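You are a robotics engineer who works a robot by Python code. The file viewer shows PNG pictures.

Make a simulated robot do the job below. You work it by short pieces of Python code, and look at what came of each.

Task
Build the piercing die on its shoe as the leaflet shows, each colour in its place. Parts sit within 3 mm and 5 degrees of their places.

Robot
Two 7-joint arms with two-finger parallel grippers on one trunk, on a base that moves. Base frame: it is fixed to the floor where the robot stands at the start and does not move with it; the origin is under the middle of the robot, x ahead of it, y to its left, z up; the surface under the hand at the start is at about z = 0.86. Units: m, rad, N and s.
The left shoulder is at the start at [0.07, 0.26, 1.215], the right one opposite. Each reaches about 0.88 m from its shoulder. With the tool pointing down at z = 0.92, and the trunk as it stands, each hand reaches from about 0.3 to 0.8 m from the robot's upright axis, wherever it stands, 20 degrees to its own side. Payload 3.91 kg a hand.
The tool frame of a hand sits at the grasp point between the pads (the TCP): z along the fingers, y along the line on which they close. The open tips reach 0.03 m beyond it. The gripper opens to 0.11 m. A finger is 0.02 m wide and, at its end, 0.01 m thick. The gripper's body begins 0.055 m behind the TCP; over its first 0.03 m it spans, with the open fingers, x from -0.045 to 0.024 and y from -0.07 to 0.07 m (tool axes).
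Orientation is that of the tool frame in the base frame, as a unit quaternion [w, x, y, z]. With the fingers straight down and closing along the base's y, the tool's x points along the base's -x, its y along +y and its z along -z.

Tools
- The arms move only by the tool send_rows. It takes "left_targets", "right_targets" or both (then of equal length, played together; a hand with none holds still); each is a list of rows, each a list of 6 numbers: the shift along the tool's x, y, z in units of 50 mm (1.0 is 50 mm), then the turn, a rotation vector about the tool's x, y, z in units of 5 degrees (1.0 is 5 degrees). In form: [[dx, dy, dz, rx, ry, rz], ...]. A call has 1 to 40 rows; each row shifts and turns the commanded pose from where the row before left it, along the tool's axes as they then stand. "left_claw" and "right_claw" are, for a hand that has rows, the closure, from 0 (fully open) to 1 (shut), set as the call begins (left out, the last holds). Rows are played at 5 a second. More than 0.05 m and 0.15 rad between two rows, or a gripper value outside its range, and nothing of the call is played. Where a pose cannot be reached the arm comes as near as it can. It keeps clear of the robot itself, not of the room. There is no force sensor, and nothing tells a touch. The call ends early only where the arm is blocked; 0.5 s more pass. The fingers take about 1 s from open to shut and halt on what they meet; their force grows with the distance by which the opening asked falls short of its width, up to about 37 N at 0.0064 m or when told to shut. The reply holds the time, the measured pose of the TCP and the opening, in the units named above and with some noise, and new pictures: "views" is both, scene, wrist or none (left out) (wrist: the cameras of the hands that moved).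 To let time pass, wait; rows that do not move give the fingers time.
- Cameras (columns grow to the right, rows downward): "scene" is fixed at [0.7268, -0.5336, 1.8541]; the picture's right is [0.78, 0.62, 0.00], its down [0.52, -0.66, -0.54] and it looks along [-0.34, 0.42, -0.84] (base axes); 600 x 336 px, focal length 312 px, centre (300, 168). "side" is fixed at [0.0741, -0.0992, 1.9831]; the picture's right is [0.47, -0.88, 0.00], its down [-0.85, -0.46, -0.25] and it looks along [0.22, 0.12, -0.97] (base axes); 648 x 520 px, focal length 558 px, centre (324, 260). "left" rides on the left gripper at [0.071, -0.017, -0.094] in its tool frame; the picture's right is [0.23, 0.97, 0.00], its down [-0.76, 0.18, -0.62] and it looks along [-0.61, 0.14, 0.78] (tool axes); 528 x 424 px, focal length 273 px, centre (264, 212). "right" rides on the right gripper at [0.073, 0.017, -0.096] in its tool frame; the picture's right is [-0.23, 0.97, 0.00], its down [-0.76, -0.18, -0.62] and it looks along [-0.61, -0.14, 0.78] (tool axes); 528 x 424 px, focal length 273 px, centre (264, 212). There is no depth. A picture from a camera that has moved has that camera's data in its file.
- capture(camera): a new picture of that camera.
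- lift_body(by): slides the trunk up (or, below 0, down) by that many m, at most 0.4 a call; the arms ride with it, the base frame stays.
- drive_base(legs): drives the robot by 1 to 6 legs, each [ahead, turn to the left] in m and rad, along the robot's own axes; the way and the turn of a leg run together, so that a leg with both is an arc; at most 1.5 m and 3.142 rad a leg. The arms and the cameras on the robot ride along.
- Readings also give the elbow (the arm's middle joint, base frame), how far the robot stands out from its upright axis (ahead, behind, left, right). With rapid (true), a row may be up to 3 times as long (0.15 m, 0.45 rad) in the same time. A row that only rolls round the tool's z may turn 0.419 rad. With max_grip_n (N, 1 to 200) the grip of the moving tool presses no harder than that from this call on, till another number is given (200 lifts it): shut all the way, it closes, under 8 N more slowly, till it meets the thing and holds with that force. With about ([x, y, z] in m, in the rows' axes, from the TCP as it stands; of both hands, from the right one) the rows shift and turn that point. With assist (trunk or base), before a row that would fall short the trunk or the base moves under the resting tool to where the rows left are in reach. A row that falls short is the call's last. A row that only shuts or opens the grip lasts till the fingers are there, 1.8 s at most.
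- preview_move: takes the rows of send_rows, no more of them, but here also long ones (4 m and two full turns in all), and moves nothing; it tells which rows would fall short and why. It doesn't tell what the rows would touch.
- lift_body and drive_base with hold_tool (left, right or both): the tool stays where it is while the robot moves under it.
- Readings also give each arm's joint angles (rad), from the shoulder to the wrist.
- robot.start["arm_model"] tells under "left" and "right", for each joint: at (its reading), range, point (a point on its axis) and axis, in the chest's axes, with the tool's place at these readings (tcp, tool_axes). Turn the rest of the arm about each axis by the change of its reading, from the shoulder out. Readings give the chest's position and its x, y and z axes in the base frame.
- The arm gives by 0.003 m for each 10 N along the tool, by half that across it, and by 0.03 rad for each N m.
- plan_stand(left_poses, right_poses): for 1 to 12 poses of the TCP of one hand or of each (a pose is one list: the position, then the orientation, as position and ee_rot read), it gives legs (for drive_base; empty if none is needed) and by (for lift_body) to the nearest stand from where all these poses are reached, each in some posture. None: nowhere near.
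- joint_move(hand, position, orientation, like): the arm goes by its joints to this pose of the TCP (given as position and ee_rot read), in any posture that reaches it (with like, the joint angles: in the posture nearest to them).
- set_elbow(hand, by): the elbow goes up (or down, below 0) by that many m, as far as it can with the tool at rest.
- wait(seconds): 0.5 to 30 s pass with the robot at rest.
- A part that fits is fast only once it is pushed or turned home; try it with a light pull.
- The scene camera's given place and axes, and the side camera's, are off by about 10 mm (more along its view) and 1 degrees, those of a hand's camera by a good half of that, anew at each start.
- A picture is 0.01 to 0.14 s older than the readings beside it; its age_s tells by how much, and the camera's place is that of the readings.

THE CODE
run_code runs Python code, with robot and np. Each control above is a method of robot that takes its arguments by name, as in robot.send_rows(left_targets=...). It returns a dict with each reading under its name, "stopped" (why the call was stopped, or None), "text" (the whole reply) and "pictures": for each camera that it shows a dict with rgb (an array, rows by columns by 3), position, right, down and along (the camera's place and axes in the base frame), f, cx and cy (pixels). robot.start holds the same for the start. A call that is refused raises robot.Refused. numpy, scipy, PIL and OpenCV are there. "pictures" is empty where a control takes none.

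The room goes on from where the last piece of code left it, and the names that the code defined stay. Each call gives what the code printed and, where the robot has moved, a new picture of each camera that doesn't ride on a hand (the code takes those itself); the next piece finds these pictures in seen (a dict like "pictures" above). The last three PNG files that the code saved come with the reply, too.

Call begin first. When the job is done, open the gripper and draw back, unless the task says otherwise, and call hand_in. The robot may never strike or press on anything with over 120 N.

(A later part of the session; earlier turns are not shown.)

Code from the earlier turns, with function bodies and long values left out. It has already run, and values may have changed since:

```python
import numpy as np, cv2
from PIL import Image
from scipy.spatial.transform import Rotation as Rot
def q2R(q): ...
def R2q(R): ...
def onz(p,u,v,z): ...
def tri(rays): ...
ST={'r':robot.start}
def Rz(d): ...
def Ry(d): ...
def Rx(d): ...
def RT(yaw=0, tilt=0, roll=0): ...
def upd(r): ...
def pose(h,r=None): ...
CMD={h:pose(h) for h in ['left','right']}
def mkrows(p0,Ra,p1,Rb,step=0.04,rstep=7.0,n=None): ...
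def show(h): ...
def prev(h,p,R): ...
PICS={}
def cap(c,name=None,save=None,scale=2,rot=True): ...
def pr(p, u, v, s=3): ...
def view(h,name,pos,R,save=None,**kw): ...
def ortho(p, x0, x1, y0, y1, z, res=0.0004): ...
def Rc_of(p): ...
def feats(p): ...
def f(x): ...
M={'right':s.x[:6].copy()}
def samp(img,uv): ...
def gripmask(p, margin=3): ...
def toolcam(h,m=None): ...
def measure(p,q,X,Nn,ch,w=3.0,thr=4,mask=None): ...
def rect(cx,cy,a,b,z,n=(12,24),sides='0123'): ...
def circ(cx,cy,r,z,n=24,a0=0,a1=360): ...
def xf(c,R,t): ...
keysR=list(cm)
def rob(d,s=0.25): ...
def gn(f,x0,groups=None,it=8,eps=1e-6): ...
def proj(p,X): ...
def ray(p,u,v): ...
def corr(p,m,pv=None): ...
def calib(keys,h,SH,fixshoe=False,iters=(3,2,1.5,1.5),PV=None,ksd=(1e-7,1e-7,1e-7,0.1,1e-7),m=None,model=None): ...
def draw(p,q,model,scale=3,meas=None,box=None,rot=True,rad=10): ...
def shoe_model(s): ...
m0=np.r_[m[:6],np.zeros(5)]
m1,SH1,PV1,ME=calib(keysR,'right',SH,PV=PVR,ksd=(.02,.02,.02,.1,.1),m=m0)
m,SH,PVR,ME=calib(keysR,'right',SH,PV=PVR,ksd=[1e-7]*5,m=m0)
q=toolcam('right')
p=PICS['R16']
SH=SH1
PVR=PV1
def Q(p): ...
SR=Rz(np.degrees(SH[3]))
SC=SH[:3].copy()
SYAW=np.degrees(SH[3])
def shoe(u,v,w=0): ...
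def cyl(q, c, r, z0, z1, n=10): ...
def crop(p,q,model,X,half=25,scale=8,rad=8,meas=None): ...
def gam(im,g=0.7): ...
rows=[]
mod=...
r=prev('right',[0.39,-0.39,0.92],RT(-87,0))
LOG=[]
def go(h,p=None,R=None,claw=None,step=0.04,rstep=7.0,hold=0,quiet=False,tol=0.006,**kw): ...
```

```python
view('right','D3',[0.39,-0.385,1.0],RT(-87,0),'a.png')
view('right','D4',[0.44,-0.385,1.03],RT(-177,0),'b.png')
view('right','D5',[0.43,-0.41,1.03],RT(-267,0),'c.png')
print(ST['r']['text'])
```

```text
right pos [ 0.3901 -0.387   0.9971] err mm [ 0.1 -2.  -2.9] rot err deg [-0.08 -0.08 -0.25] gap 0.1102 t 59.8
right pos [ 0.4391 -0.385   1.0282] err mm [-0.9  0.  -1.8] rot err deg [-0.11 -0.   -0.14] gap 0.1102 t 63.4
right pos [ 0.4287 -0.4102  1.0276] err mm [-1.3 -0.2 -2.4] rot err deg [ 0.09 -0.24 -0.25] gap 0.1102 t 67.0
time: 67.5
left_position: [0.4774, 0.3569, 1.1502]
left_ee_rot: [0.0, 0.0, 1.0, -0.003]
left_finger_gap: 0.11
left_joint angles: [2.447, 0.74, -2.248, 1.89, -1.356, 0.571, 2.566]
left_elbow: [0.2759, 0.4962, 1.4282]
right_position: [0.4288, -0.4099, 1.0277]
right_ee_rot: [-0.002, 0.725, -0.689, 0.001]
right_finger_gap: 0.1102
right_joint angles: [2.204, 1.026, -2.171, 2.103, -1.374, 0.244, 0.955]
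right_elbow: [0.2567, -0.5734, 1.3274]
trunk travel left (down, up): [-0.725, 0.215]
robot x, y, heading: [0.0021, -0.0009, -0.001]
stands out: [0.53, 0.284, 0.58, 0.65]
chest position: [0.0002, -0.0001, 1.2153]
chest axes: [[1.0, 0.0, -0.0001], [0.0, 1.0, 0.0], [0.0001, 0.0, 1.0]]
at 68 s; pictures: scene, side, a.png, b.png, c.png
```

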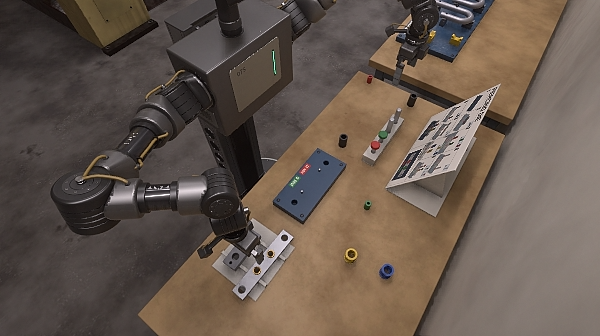

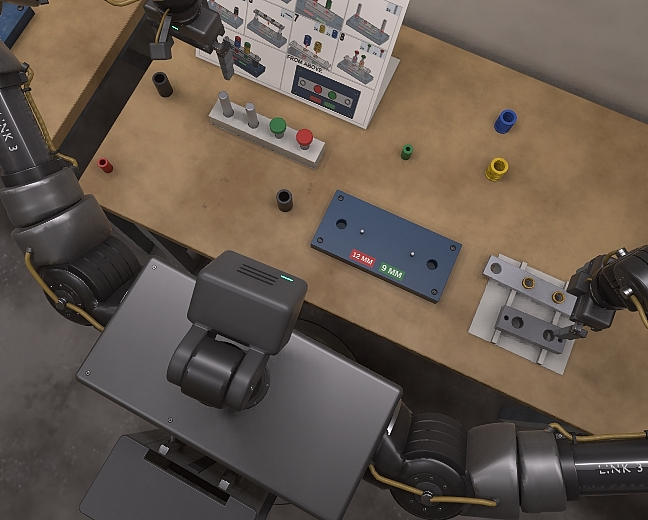

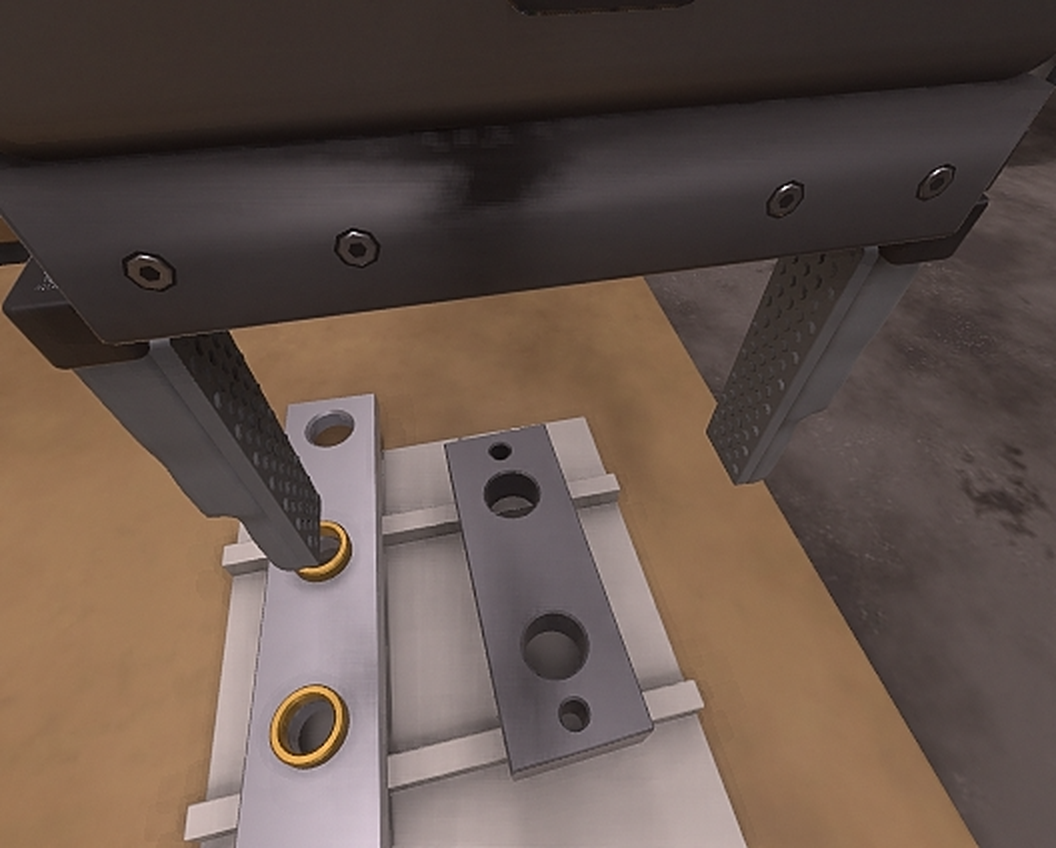

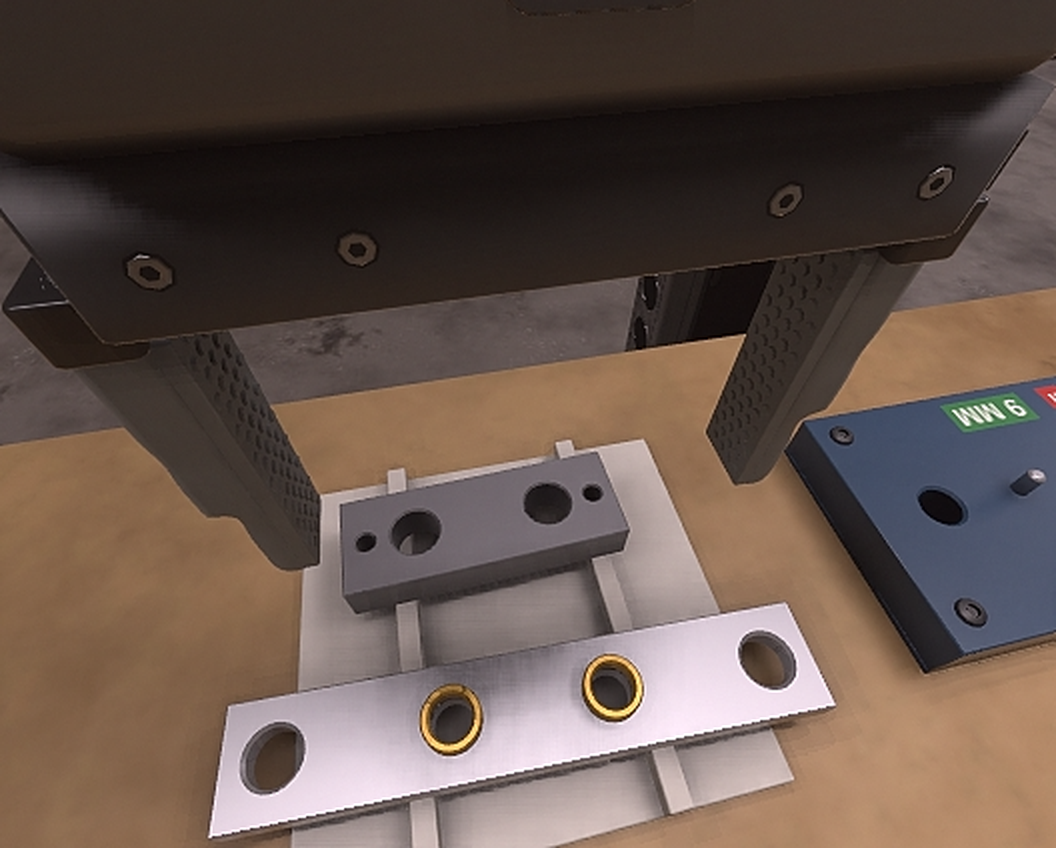

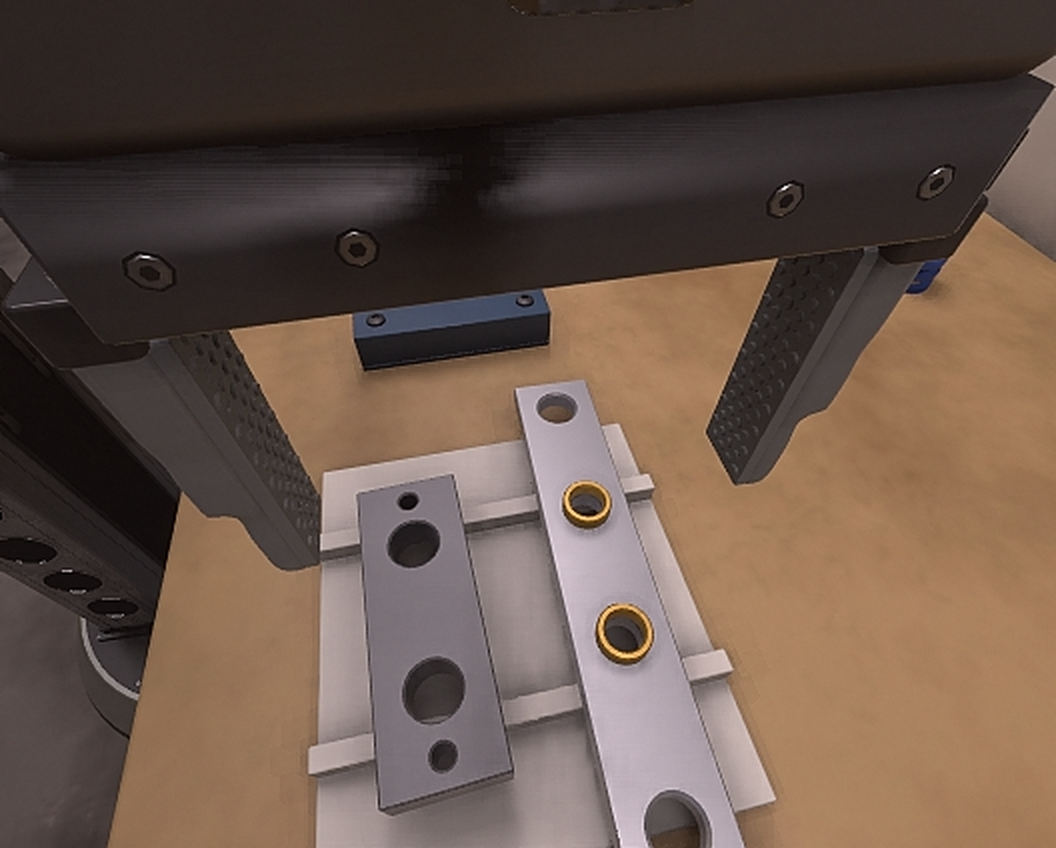

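```python
def T(*obs,s=2):
    X,e=tri([ray(Q(k),528-u/s,424-v/s) for k,u,v in obs]); return X,np.round(np.array(e)*1000,1)
print('die hole +y',T(('D1',691,595),('D2',559,462),('D3',554,645),('D4',547,503),('D5',413,543)))
print('die hole -y',T(('D1',796,537),('D2',529,378),('D3',512,494),('D4',415,532),('D5',434,690)))
print('die small +y',T(('D1',650,618),('D2',572,497),('D3',574,714),('D4',592,493),('D5',408,500)))
print('die small -y',T(('D1',830,518),('D2',519,352),('D3',500,451),('D4',365,542),('D5',443,755)))
print('die corner',T(('D3',652,731),('D4',598,452),('D5',358,492)),T(('D3',445,442),('D4',344,596),('D5',513,771)))
print('die bottom corner',T(('D4',354,614),('D5',386,815)),T(('D4',623,548),('D2',534,542)))
print('str hole +y',T(('D1',470,516),('D2',411,643),('D4',766,659),('D5',557,407)))
print('str hole -y',T(('D2',395,340),('D3',329,428),('D4',272,758)))
print('bush +y',T(('D1',587,467),('D2',403,505),('D3',309,725),('D4',612,686),('D5',587,503)))
print('bush -y',T(('D1',685,430),('D2',397,412),('D4',451,718),('D5',625,632)))
print('str corner',T(('D1',424,496),('D2',362,700),('D4',835,706),('D5',584,380)),T(('D2',427,320),('D3',374,394),('D4',228,706)))
print('tray corner',T(('D1',601,808),('D2',688,598),('D4',643,439),('D5',324,472)))
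def fit(model,x0,keys,sd=None,iters=(3,2,1.5),pvsd=0.0007,store=False,thr=4,verbose=True,cams=None,usemask=True):
    x=np.array(x0,float); n=len(x); PV=np.zeros((len(keys),3)); sd=np.full(n,0.1) if sd is None else np.array(sd,float)
    Ps=[PICS[k] if isinstance(k,str) else k for k in keys]
    Q0=cams or [Q(p) for p in Ps]; masks=[gripmask(p) if usemask is True else (None if usemask is False else usemask) for p in Ps]
    def cam(i,pv): q=dict(Q0[i]); q['position']=q['position']+pv; return q
    for w in iters:
        ME=[[measure(Ps[i],cam(i,PV[i]),c[:2],c[2],ch,w,thr,mask=masks[i]) for c,ch in model(x,cam(i,PV[i]))] for i in range(len(Ps))]
        def resv(i,x,pv):
            q=cam(i,pv)
            return np.concatenate([((proj(q,c[0][idx])-e)*nn).sum(1) for (c,ch),(idx,e,nn) in zip(model(x,q),ME[i]) if len(idx)]+[np.zeros(1)])
        for it in range(4):
            N=n+3*len(Ps); H=np.zeros((N,N)); b=np.zeros(N); allr=[]
            for i in range(len(Ps)):
                r=resv(i,x,PV[i]); allr.append(r)
                J=np.stack([(resv(i,x+e,PV[i])-r)/1e-6 for e in np.eye(n)*1e-6]+[(resv(i,x,PV[i]+e)-r)/1e-6 for e in np.eye(3)*1e-6],1)
                wt=1/(1+(r/(0.25*w))**2)/0.5**2; ix=np.r_[np.arange(n),n+3*i+np.arange(3)]
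                H[np.ix_(ix,ix)]+=J.T@(J*wt[:,None]); b[ix]-=J.T@(r*wt)
            s=np.r_[sd,np.repeat([0.0002 if ('pv' in p and pvsd>0.0002) else pvsd for p in Ps],3)]
            H+=np.diag(1/s**2); b-=np.r_[x-x0,PV.ravel()]/s**2
            dx=np.linalg.solve(H,b); x=x+dx[:n]; PV=PV+dx[n:].reshape(-1,3)
    ar=np.concatenate(allr)
    if verbose: print('fit',np.round(x*1000,2),'sd',np.round(np.sqrt(np.diag(np.linalg.inv(H)))[:n]*1000,2),'mad %.2f n %d'%(np.median(np.abs(ar))*1.48,len(ar)))
    return x,[cam(i,PV[i]) for i in range(len(Ps))],ME
```

```text
die hole +y (array([ 0.3842, -0.3663,  0.895 ]), array([1.9, 0.8, 0.5, 0.8, 1.7]))
die hole -y (array([ 0.3898, -0.4303,  0.8949]), array([1.4, 0.6, 0.3, 0.6, 1.2]))
die small +y (array([ 0.3823, -0.3435,  0.8956]), array([1.9, 0.8, 0.7, 0.8, 1.3]))
die small -y (array([ 0.3919, -0.4529,  0.8957]), array([1.3, 1.1, 0.3, 0.7, 1.2]))
die corner (array([ 0.3579, -0.3352,  0.8956]), array([0.8, 0.1, 0.9])) (array([ 0.4156, -0.4619,  0.8959]), array([0.5, 0.3, 0.7]))
die bottom corner (array([ 0.3708, -0.4703,  0.8074]), array([19.9, 19.9])) (array([ 0.4043, -0.3317,  0.8767]), array([0.1, 0.1]))
str hole +y (array([ 0.4671, -0.2871,  0.8853]), array([2.1, 0.9, 1. , 0.9]))
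str hole -y (array([ 0.4714, -0.4878,  0.8862]), array([0.2, 0.5, 0.4]))
bush +y (array([ 0.4684, -0.3555,  0.8909]), array([2. , 0.3, 0.5, 0.7, 1. ]))
bush -y (array([ 0.4699, -0.4193,  0.891 ]), array([1.8, 0.5, 1.1, 1.2]))
str corner (array([ 0.4881, -0.2676,  0.8848]), array([1.8, 0.6, 0.6, 1.3])) (array([ 0.4499, -0.5081,  0.8844]), array([0.6, 0.7, 0.5]))
tray corner (array([ 0.3297, -0.2953,  0.8614]), array([1.4, 0.8, 0.9, 1.1]))
at 68 s; pictures: none, as the robot has not moved
```

```python
def die_local(d):
    a,b,h1,r1,h2,r2=d
    return [(rect(0,0,a,b,0,(8,22)),'rgb'),(circ(0,h1,r1,0),'rgb'),(circ(0,-h1,r1,0),'rgb'),(circ(0,h2,r2,0,16),'rgb'),(circ(0,-h2,r2,0,16),'rgb')]
def die_model(x,q=None): return [(xf(c,Rz(np.degrees(x[3])),x[:3]),ch) for c,ch in die_local(x[4:10])]
DIE,qs,ME=fit(die_model,[0.387,-0.3982,0.8957,np.radians(5),0.023,0.066,0.032,0.0115,0.055,0.005],['D1','D2','D3','D4','D5'])
print(np.degrees(DIE[3]))
a=draw(PICS['D3'],qs[2],die_model(DIE),6,None,box=(170,20,330,230))
b=draw(PICS['D5'],qs[4],die_model(DIE),6,None,box=(255,0,365,210))
Image.fromarray(gam(np.hstack([a,b]))).save('a.png')
def str_local(d):
    a,b,h1,r1,h2,r2,zb=d
    return [(rect(0,0,a,b,0,(8,36)),'rgb'),(circ(0,h1,r1,0),'rgb'),(circ(0,-h1,r1,0),'rgb'),(circ(0,h2,r2,zb),'red'),(circ(0,-h2,r2,zb),'red')]
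def str_model(x,q=None): return [(xf(c,Rz(np.degrees(x[3])),x[:3]),ch) for c,ch in str_local(x[4:11])]
STR,qs,ME=fit(str_model,[0.4692,-0.3875,0.885,np.radians(1.25),0.0215,0.12,0.1,0.0115,0.032,0.012,0.005],['D1','D2','D3','D4','D5'])
print(np.degrees(STR[3]))
Image.fromarray(gam(draw(PICS['D4'],qs[3],str_model(STR),5,None,box=(105,0,430,140)))).save('b.png')
def dowel_model(x,q):
    L=[]
    for s in(1,-1):
        c=shoe(x[0],x[1]+s*x[2]); L.append((cyl(q,c,x[3],SC[2]+0.001,SC[2]+0.009,6),'red'))
    return L
DW,qs,ME=fit(dowel_model,[0,0,0.055,0.004],['R8','R9','R10','R11','R12','R13','R14','R15','R16'],thr=2)
```

```text
fit [ 386.93 -398.02  895.52   88.06   23.7    65.38   31.94   11.84   54.9     4.84] sd [0.33 0.36 0.68 0.76 0.08 0.19 0.1  0.05 0.16 0.05] mad 0.40 n 700
5.045737351563098
fit [ 469.04 -387.43  885.39   18.99   21.28  119.44  100.11   11.84   32.01   12.      2.75] sd [0.34 0.35 0.7  0.37 0.07 0.33 0.27 0.05 0.11 0.06 0.17] mad 0.29 n 745
1.0880196894475587
fit [-0.12  0.03 54.88  3.97] sd [0.1  0.1  0.07 0.04] mad 0.47 n 216
at 68 s; pictures: a.png, b.png
```

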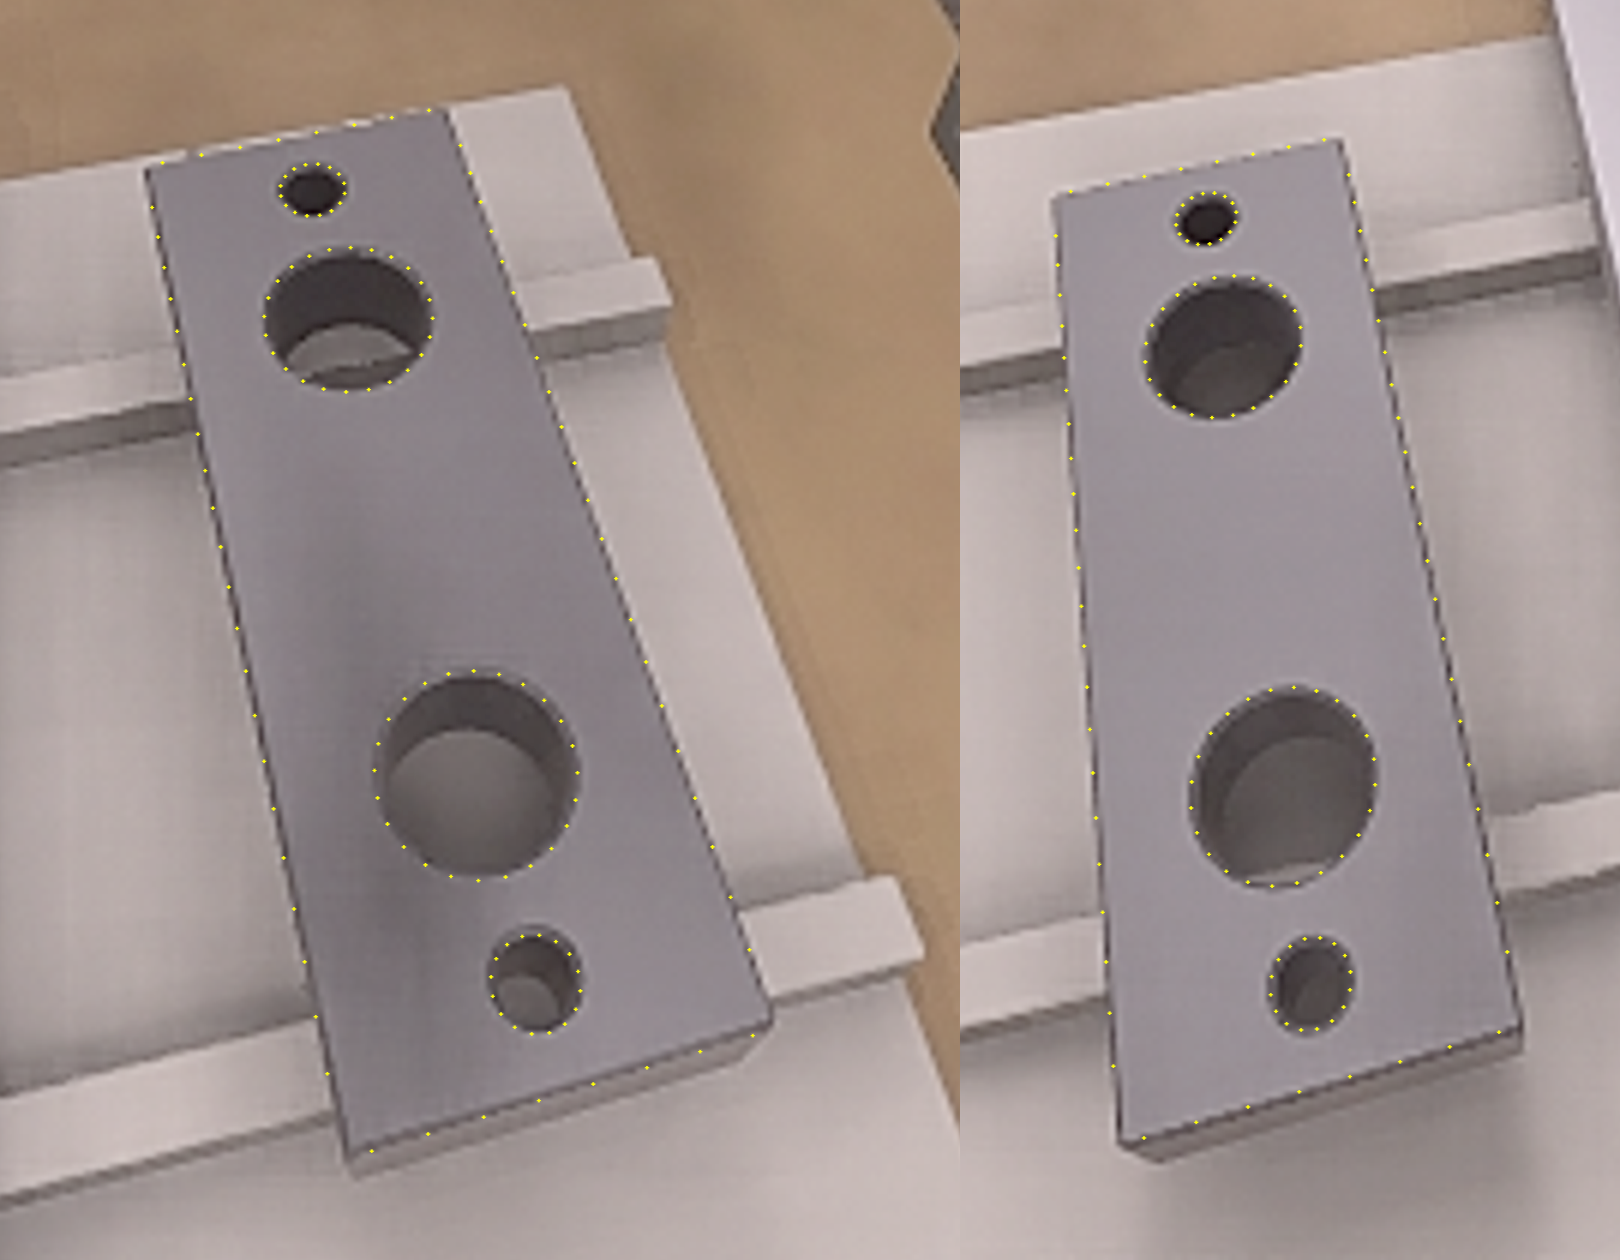

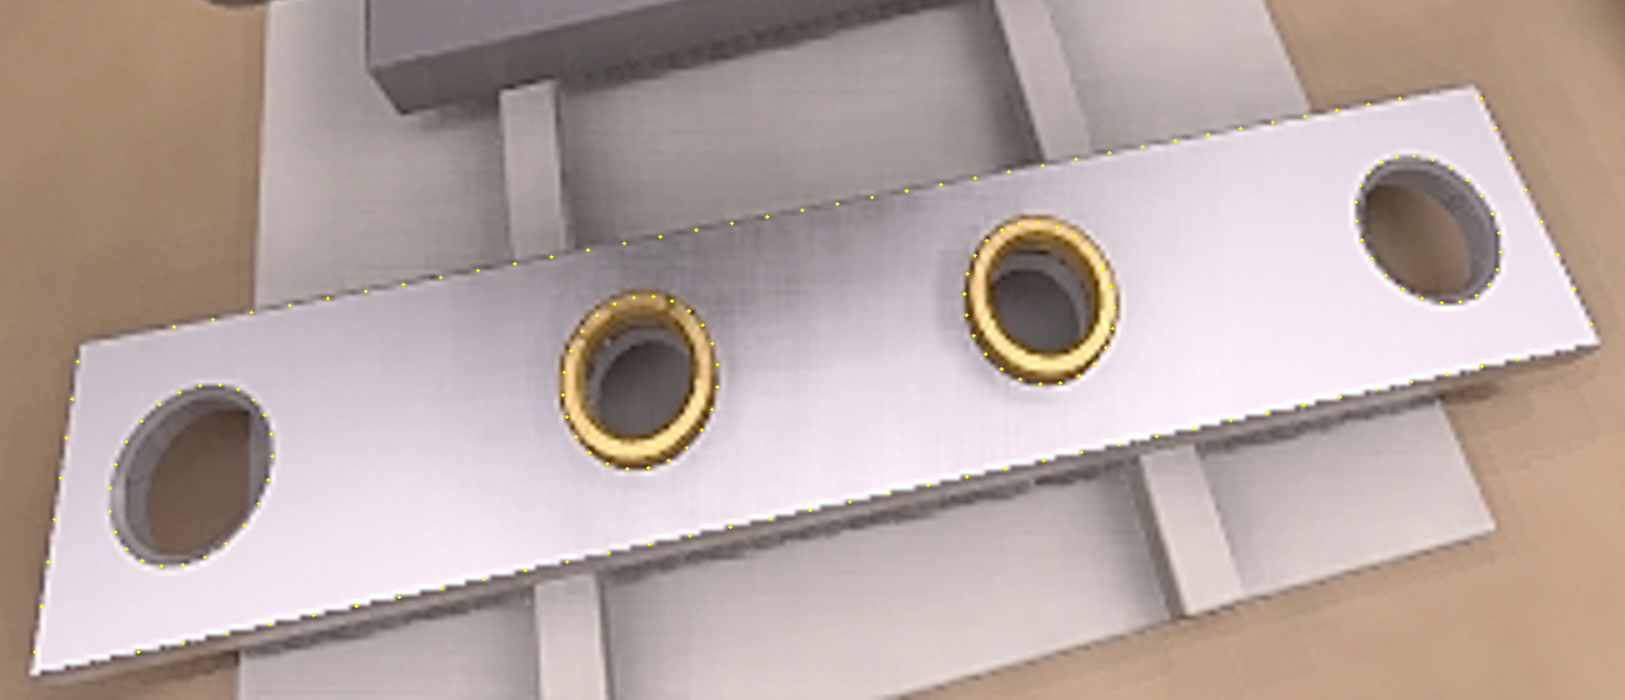

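```python
def Rq(q): return np.array([q['right'],q['down'],q['along']]).T
def tool_of(q,h):
    tc=toolcam(h); R=Rq(q)@Rq(tc).T
    return q['position']-R@tc['position'],R
def est(h,name=None,loc=None,wait=True):
    if wait: upd(robot.wait(seconds=0.5))
    p=cap(h,name); q=Q(p); pt,R=tool_of(q,h)
    d=(p['tp']-pt)/2; p['pv']=np.r_[d,0,0,0]; pt=pt+d; 
    if loc is not None:
        d=loc(p); p['pv'][:3]+=d; pt=pt+d
    else: p['fused']=p.pop('pv')
    return pt,R,p
def Q(p):
    if isinstance(p,str): p=PICS[p]
    return corr(p,M[p['cam']],p.get('pv',p.get('fused')))
def servo(h,p,R,n=3,loc=None,tolp=0.0004,tolr=0.12,name=None,first=True,**kw):
    p=np.array(p,float)
    if first: go(h,p+OFF[h][0],OFF[h][1]@R,quiet=True,**kw)
    for i in range(n+1):
        pt,Rt,pic=est(h,name,loc)
        e=p-pt; er=Rot.from_matrix(R@Rt.T).as_rotvec()
        print(' servo',h,'err mm',np.round(e*1000,2),'deg',np.round(np.degrees(er),2))
        if i==n or (np.abs(e).max()<tolp and np.degrees(np.abs(er)).max()<tolr): break
        go(h,CMD[h][0]+e,Rot.from_rotvec(er).as_matrix()@CMD[h][1],quiet=True,tol=0.012)
    OFF[h]=(CMD[h][0]-pt,CMD[h][1]@Rt.T)
    return pt,Rt,pic
OFF={h:(np.zeros(3),np.eye(3)) for h in CMD}
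def claw_for(g): return float(np.clip(1-g/0.11,0,1))
def grip(h,c,**kw):
    r=upd(robot.send_rows(**{h+'_targets':[[0.]*6]*2,h+'_claw':c},**kw)); r=upd(robot.wait(seconds=0.8)); print('gap',r[h+'_finger_gap']); return r
def savep(p,fn,scale=3,box=None,model=None,q=None,g=1.0):
    Image.fromarray(gam(draw(p,q or Q(p),model or [],scale,None,box=box,rot=p['cam'] in CMD),g)).save(fn)
Rd=RT(np.degrees(DIE[3])-90,0)
go('right',[DIE[0],DIE[1],1.0],RT(-177,0),quiet=True)
go('right',[DIE[0],DIE[1],0.97],Rd,claw=claw_for(0.072))
pt,Rt,p=servo('right',[DIE[0],DIE[1],0.945],Rd,name='D6')
print(ST['r']['right_finger_gap'],OFF['right'][0])
x,qs,ME=fit(die_model,DIE,['D6'],sd=[.003,.003,.003,.01]+[1e-7]*6,pvsd=1e-6)
print((x[:4]-DIE[:4])*1000)
savep(p,'a.png',3,model=die_model(x),box=(60,0,480,300))
```

```text
right pos [ 0.3864 -0.3992  0.9698] err mm [-0.5 -1.2 -0.2] rot err deg [-0.24 -0.09 -0.26] gap 0.0719 t 73.7
 servo right err mm [0.61 2.86 0.53] deg [0.25 0.17 0.27]
 servo right err mm [ 0.74 -2.78  0.65] deg [-0.06 -0.08 -0.  ]
 servo right err mm [-0.32  0.64 -1.05] deg [ 0.02 -0.15  0.05]
 servo right err mm [-0.14  0.61  0.53] deg [ 0.05 -0.09  0.09]
0.0719 [0.0009 0.0013 0.0007]
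fit [ 386.85 -398.35  896.45   87.56   23.7    65.38   31.94   11.84   54.9     4.84] sd [0.04 0.06 0.14 1.06 0.   0.   0.   0.   0.   0.  ] mad 0.29 n 137
[-0.0815 -0.3289  0.939  -0.4999]
at 78 s; pictures: scene, side, a.png
```

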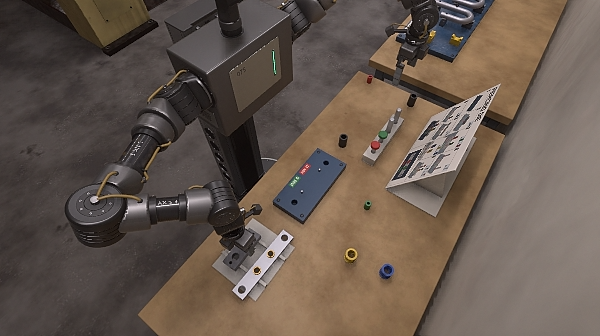

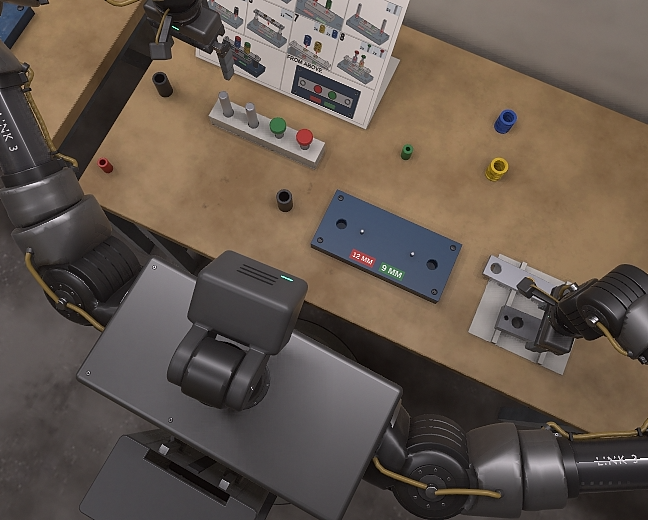

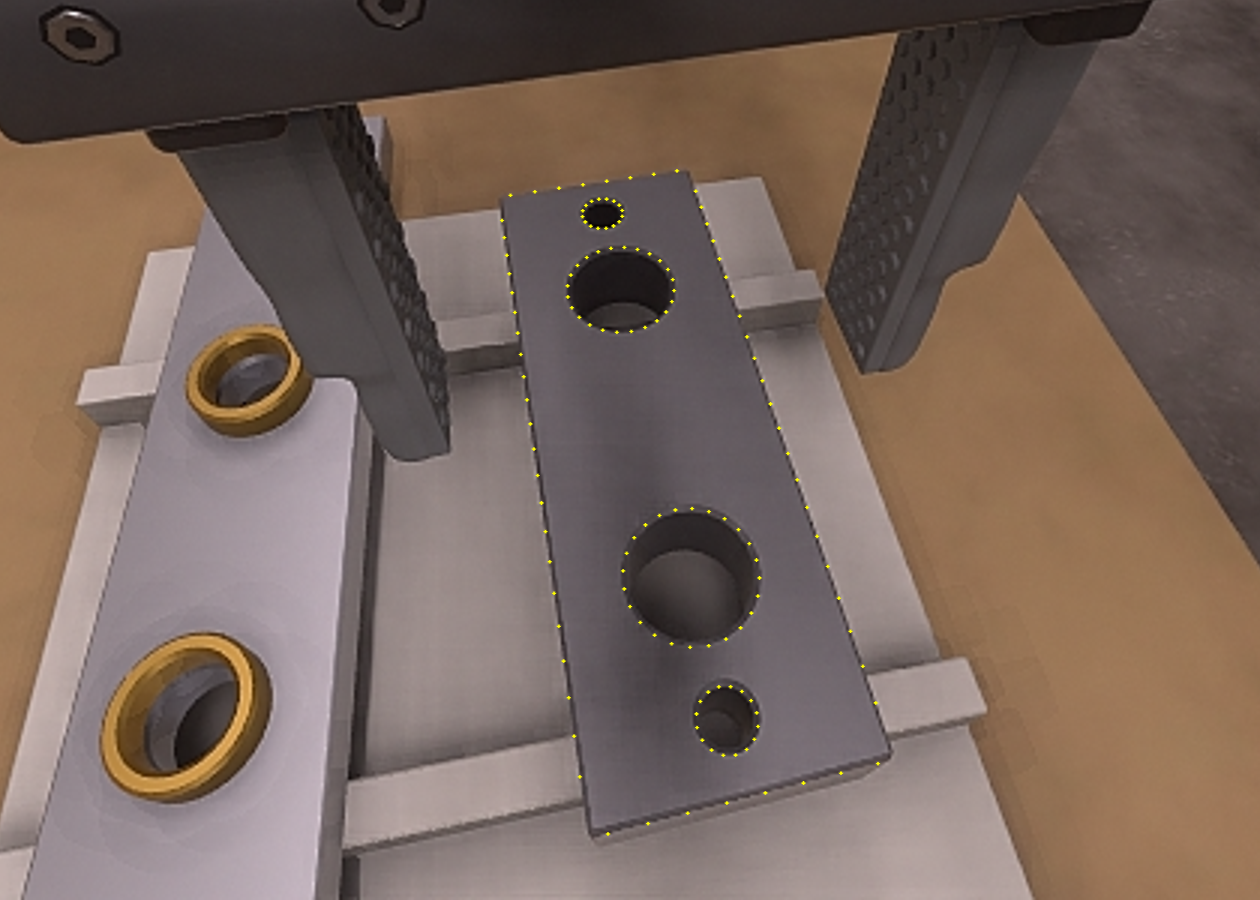

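```python
pt,Rt,p=servo('right',[DIE[0],DIE[1],0.910],Rd,n=2,step=0.012,name='D7')
x,qs,ME=fit(die_model,DIE,['D7'],sd=[.003,.003,.003,.01]+[1e-7]*6,pvsd=1e-6)
print('die in tool',Rt.T@(x[:3]-pt)*1000)
grip('right',1.0)
pt,Rt,p=est('right','D8')
x,qs,ME=fit(die_model,DIE,['D8'],sd=[.003,.003,.003,.01]+[1e-7]*6,pvsd=1e-6)
print('die in tool',Rt.T@(x[:3]-pt)*1000)
savep(p,'a.png',3,model=die_model(x),box=(60,0,480,300))
```

```text
servo right err mm [-1.57  0.38  1.18] deg [-0.29  0.27  0.05]
 servo right err mm [ 1.08  0.17 -0.56] deg [ 0.11 -0.04  0.02]
 servo right err mm [-0.93 -0.99 -0.86] deg [ 0.11 -0.07  0.05]
fit [ 387.65 -397.87  896.16   88.96   23.7    65.38   31.94   11.84   54.9     4.84] sd [0.04 0.05 0.12 0.92 0.   0.   0.   0.   0.   0.  ] mad 0.33 n 125
die in tool [-0.7878 -0.2716 14.7015]
gap 0.0477
fit [ 388.42 -398.12  895.7    92.98   23.7    65.38   31.94   11.84   54.9     4.84] sd [0.05 0.05 0.13 1.09 0.   0.   0.   0.   0.   0.  ] mad 0.46 n 106
die in tool [-0.802   0.1346 14.6393]
at 84 s; pictures: scene, side, a.png
```

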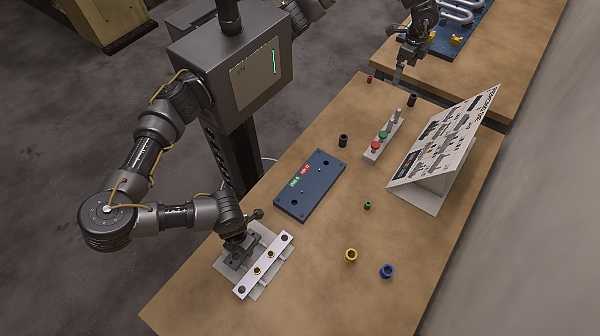

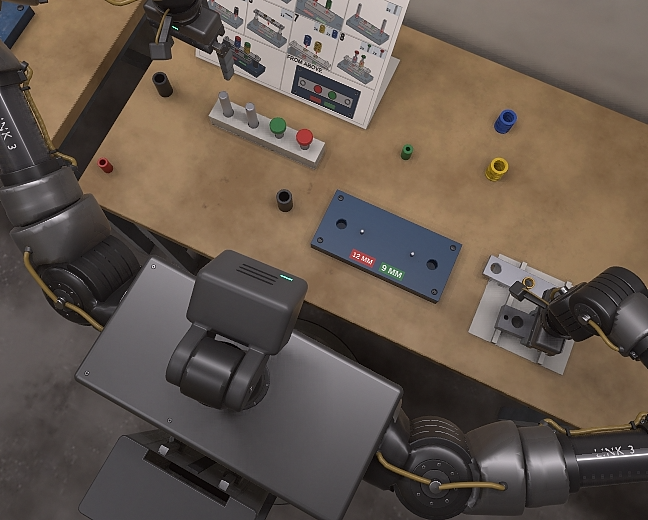

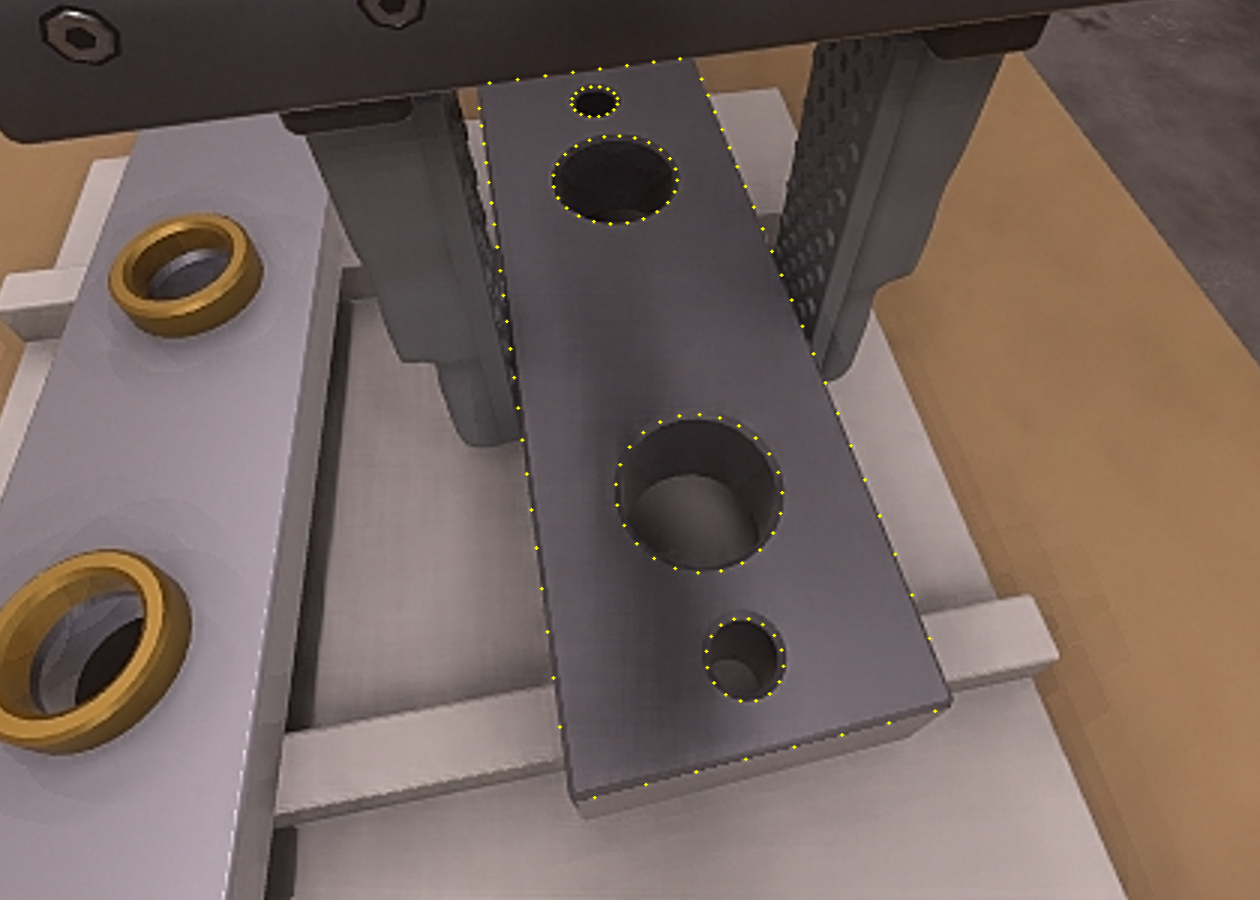

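```python
go('right',CMD['right'][0]+[0,0,0.07],step=0.015)
Rs=RT(SYAW-90,0)
go('right',shoe(0,0,0.085),Rs,step=0.03)
def loc_shoe(p,extra=None,verbose=True,w=(4,2,1.5),dowels=False):
    q0=Q(p); mask=gripmask(p)
    if extra is not None: mask=mask|extra
    mod=shoe_model(SH); d=np.zeros(3)
    for ww in w:
        q=dict(q0); q['position']=q0['position']+d
        ME=[measure(p,q,c[:2],c[2],ch,ww,mask=mask) for c,ch in mod]
        def res(d):
            q=dict(q0); q['position']=q0['position']+d
            return np.concatenate([((proj(q,c[0][i])-e)*n).sum(1) for (c,ch),(i,e,n) in zip(mod,ME) if len(i)])
        for it in range(4):
            r=res(d); J=np.stack([(res(d+e)-r)/1e-6 for e in np.eye(3)*1e-6],1); wt=1/(1+(r/(0.2*ww))**2)/0.5**2
            H=J.T@(J*wt[:,None])+np.eye(3)/0.0007**2; d=d-np.linalg.solve(H,J.T@(r*wt)+d/0.0007**2)
    if verbose: print('  loc d',np.round(d*1000,2),'sd',np.round(np.sqrt(np.diag(np.linalg.inv(H)))*1000,2),'n',[len(m[0]) for m in ME],'mad %.2f'%(np.median(np.abs(r))*1.48))
    p['ME']=ME
    return d
def hullmask(q,pts,margin=3):
    m=np.zeros((424,528),np.uint8); cv2.fillPoly(m,[cv2.convexHull(np.clip(proj(q,pts),-3000,3000).astype(np.int32))],1)
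    return cv2.dilate(m,np.ones((2*margin+1,)*2,np.uint8))>0
RP=np.array([[0,1,0],[1,0,0],[0,0,-1.]])  # part axes in tool frame: part y (long) = tool x, part x = tool y, part z up
def held_model(local):
    return lambda x,q=None:[(xf(c,Rot.from_rotvec(x[3:6]).as_matrix()@RP,x[:3]),ch) for c,ch in local]
tc=toolcam('right')
dmask=hullmask(tc,[[x,y,z] for x in(-.068,.068) for y in(-.025,.025) for z in(0.013,0.037)])
pt,Rt,p=est('right','D9',loc=lambda p:loc_shoe(p,dmask))
hm=held_model(die_local(DIE[4:10]))
HD,_,_=fit(hm,[-0.0008,0.0001,0.0146,0,0,0],[p],sd=[.003]*3+[.02]*3,pvsd=1e-6,cams=[tc]); print(np.degrees(HD[3:]))
print(pt,Rt.T@(shoe(0,0,0)-pt))
im=draw(p,Q(p),shoe_model(SH),3,p['ME'],rot=False); p2=dict(p); p2['rgb']=im
Image.fromarray(gam(im[:900][::-1,::-1],0.8)).save('a.png')
savep(p,'b.png',4,model=hm(HD),q=tc,box=(160,10,360,290),g=0.8)
```

```text
right pos [ 0.3859 -0.3952  0.9795] err mm [-1.4  0.9 -1.8] rot err deg [-0.09  0.24 -0.1 ] gap 0.0476 t 86.5
right pos [ 0.4087 -0.0704  0.9732] err mm [ 1.2  0.8 -0.8] rot err deg [-0.08 -0.08 -0.36] gap 0.0476 t 89.3
  loc d [-0.56 -0.02  0.28] sd [0.06 0.19 0.16] n [33, 12, 2, 0, 0] mad 0.14
fit [ -0.75   0.27  14.51 -21.28   3.57  -4.94] sd [ 0.1   0.06  0.22 10.06  3.67  1.39] mad 0.75 n 95
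[-1.2192  0.2045 -0.2831]
[ 0.4079 -0.0702  0.9732] [-0.0008 -0.0005  0.0841]
at 90 s; pictures: scene, side, a.png, b.png
```

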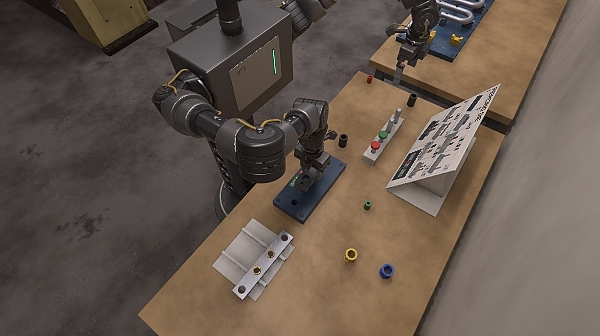

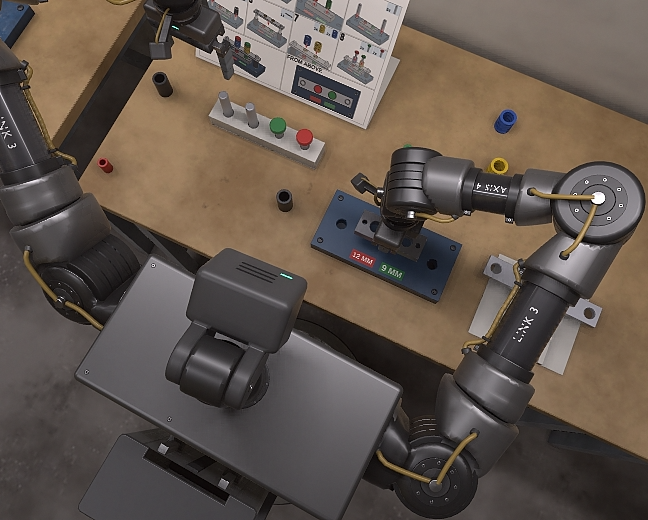

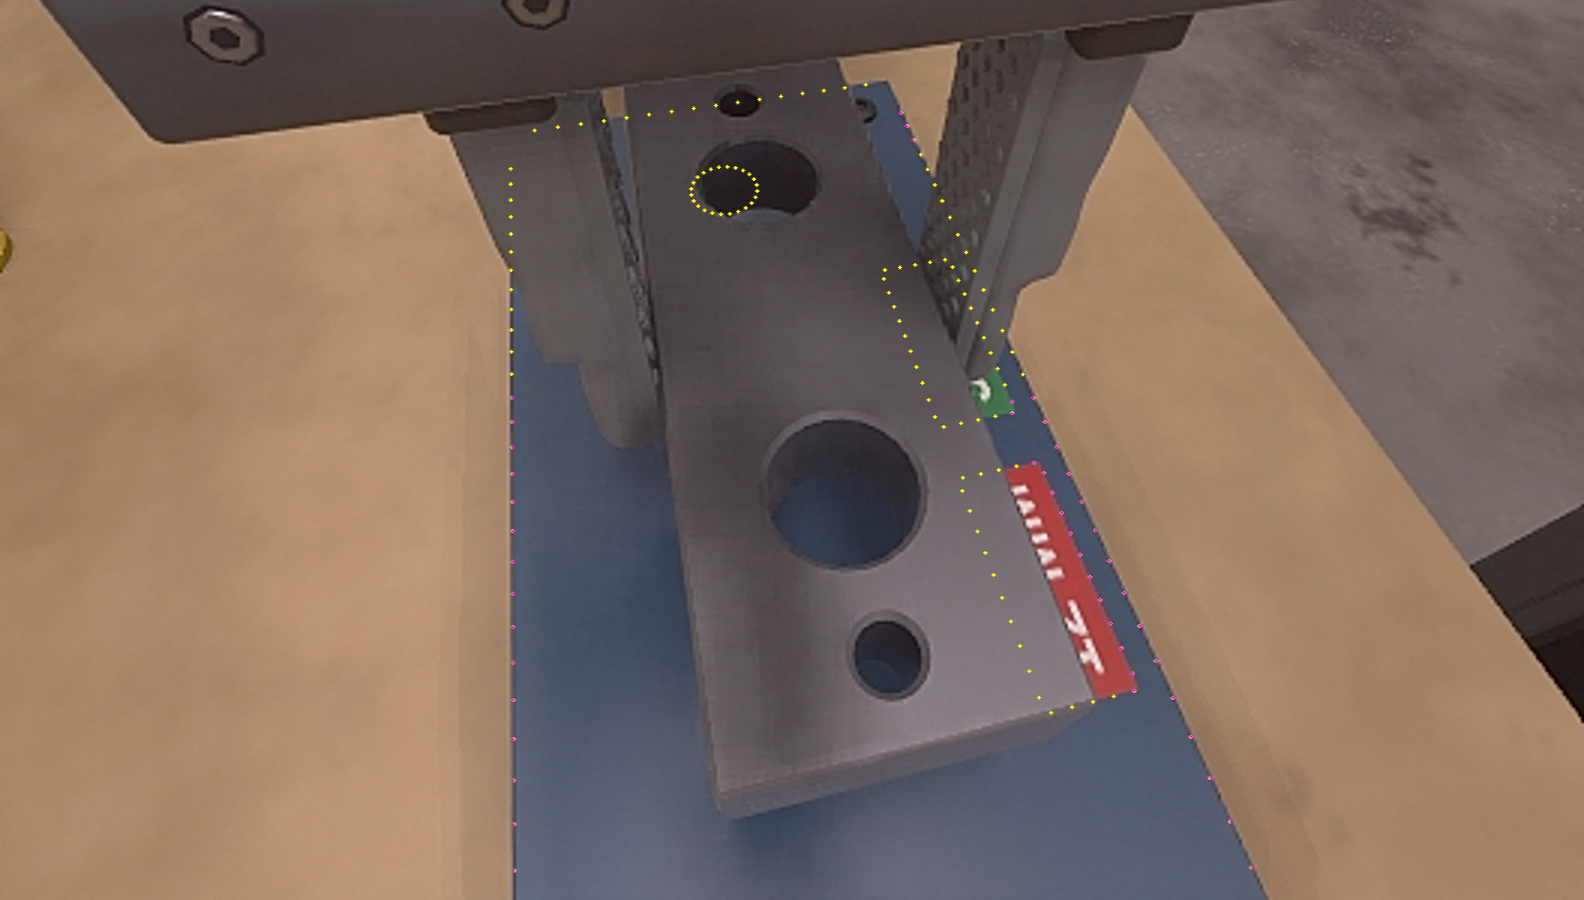

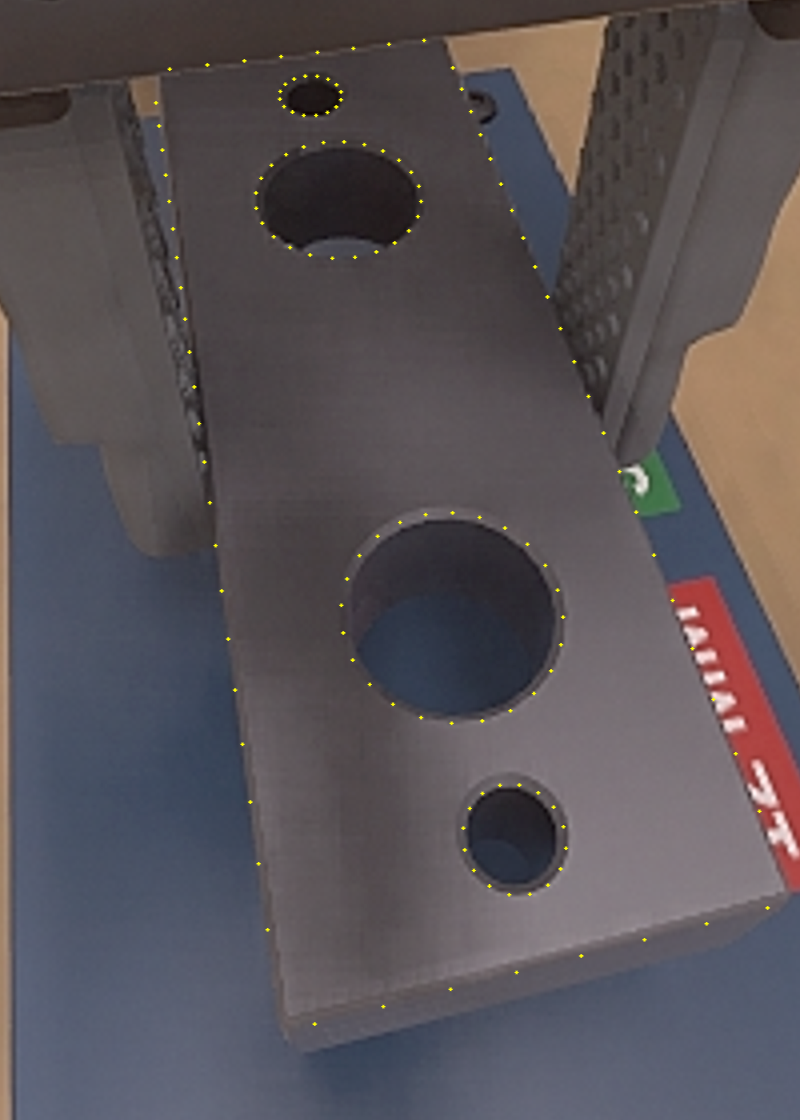

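```python
def die_local2(d):
    r1,r2,dz=d
    return [(circ(0,0.032,r1,-dz,32),'dark'),(circ(0,-0.032,r1,-dz,32),'dark'),(circ(0,0.055,r2,-dz,20),'dark'),(circ(0,-0.055,r2,-dz,20),'dark')]
def hm2(x,q=None): return held_model(die_local2(x[6:9]))(x)
HD,_,ME=fit(hm2,[-0.0008,0.0001,0.0146,0,0,0,0.0112,0.0044,0.001],[PICS['D9'],PICS['D8']],sd=[.003]*3+[.001,.02,.005]+[.001,.001,1e-6],pvsd=1e-6,cams=[tc,tc],thr=2); print(np.degrees(HD[3:6]))
savep(PICS['D9'],'b.png',5,model=hm2(HD),q=tc,box=(190,30,320,285),g=0.7)
def dtop(x,q): 
    return [(circ(*shoe(0,s*0.055)[:2],x[1],SC[2]+x[0],16),'red') for s in(1,-1)]
x,_,_=fit(dtop,[0.011,0.004],['R9','R15','R16','R14'],thr=2,sd=[.005,1e-6])
```

```text
fit [-0.65  0.25 14.07 -0.08  8.41 -1.5  11.37  4.54  1.  ] sd [0.12 0.06 0.25 1.   3.24 1.09 0.04 0.04 0.  ] mad 0.44 n 195
[-0.0049  0.4819 -0.0862]
fit [12.  4.] sd [0.19 0.  ] mad 0.37 n 131
at 90 s; pictures: b.png
```

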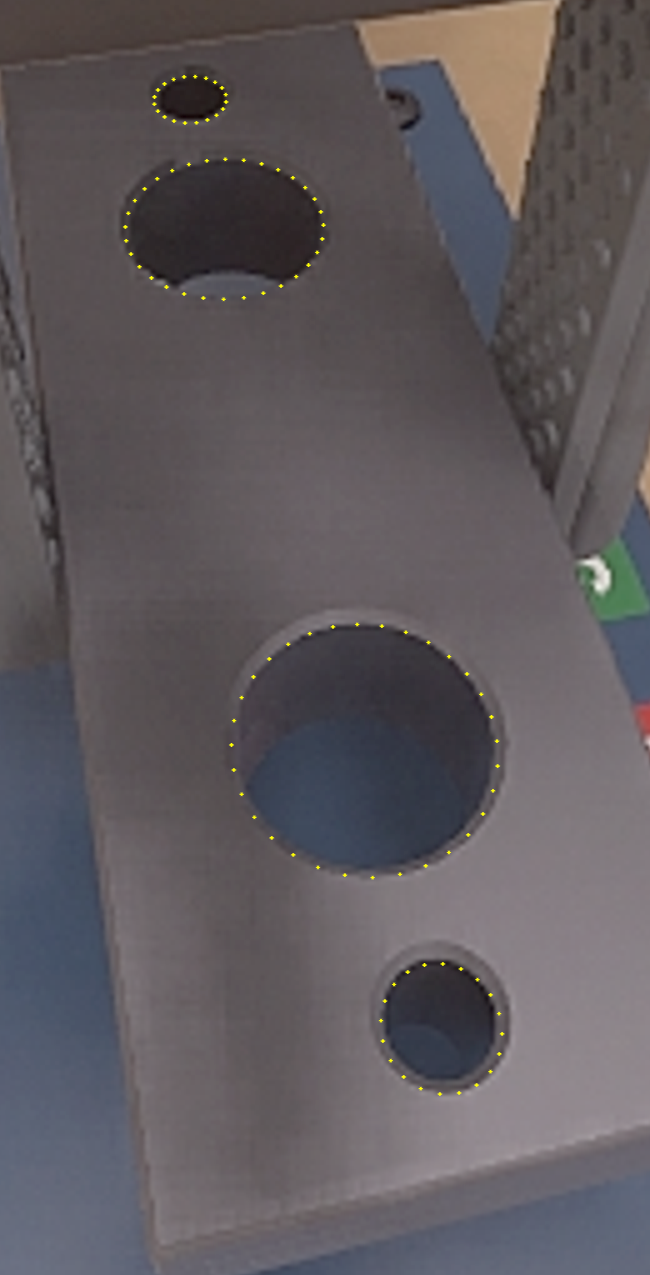

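```python
offd=Rs@np.array([-0.00065,0.00025,0])
L=lambda p:loc_shoe(p,dmask)
pt,Rt,p=servo('right',shoe(0,0,0.054)-offd,Rs,n=5,loc=L,tolp=0.0003,step=0.01,name='D10')
savep(p,'a.png',4,model=shoe_model(SH),box=(110,0,420,290),g=0.7)
```

```text
loc d [-0.65 -0.04  0.14] sd [0.05 0.12 0.12] n [27, 16, 0, 0, 0] mad 0.18
 servo right err mm [ 0.5  -2.31  1.99] deg [ 0.18  0.11 -0.25]
  loc d [-0.51 -0.74  0.55] sd [0.06 0.11 0.13] n [29, 16, 1, 0, 0] mad 0.19
 servo right err mm [-1.08  1.54 -0.9 ] deg [ 0.07  0.03 -0.1 ]
  loc d [-1.15 -0.91  0.39] sd [0.05 0.1  0.12] n [29, 17, 0, 0, 0] mad 0.15
 servo right err mm [-0.27 -0.18  0.67] deg [-0.2   0.01 -0.03]
  loc d [-0.81  0.14  0.66] sd [0.05 0.12 0.12] n [29, 16, 0, 0, 0] mad 0.23
 servo right err mm [ 1.31  0.44 -0.17] deg [-0.3   0.05 -0.  ]
  loc d [ 0.02 -0.37 -0.58] sd [0.05 0.1  0.12] n [29, 17, 0, 0, 0] mad 0.17
 servo right err mm [0.08 0.22 0.1 ] deg [0.15 0.32 0.04]
  loc d [-0.58 -0.12  0.12] sd [0.06 0.12 0.12] n [30, 16, 0, 0, 0] mad 0.20
 servo right err mm [-0.01 -0.45  0.3 ] deg [ 0.   -0.49 -0.01]
at 98 s; pictures: scene, side, a.png
```

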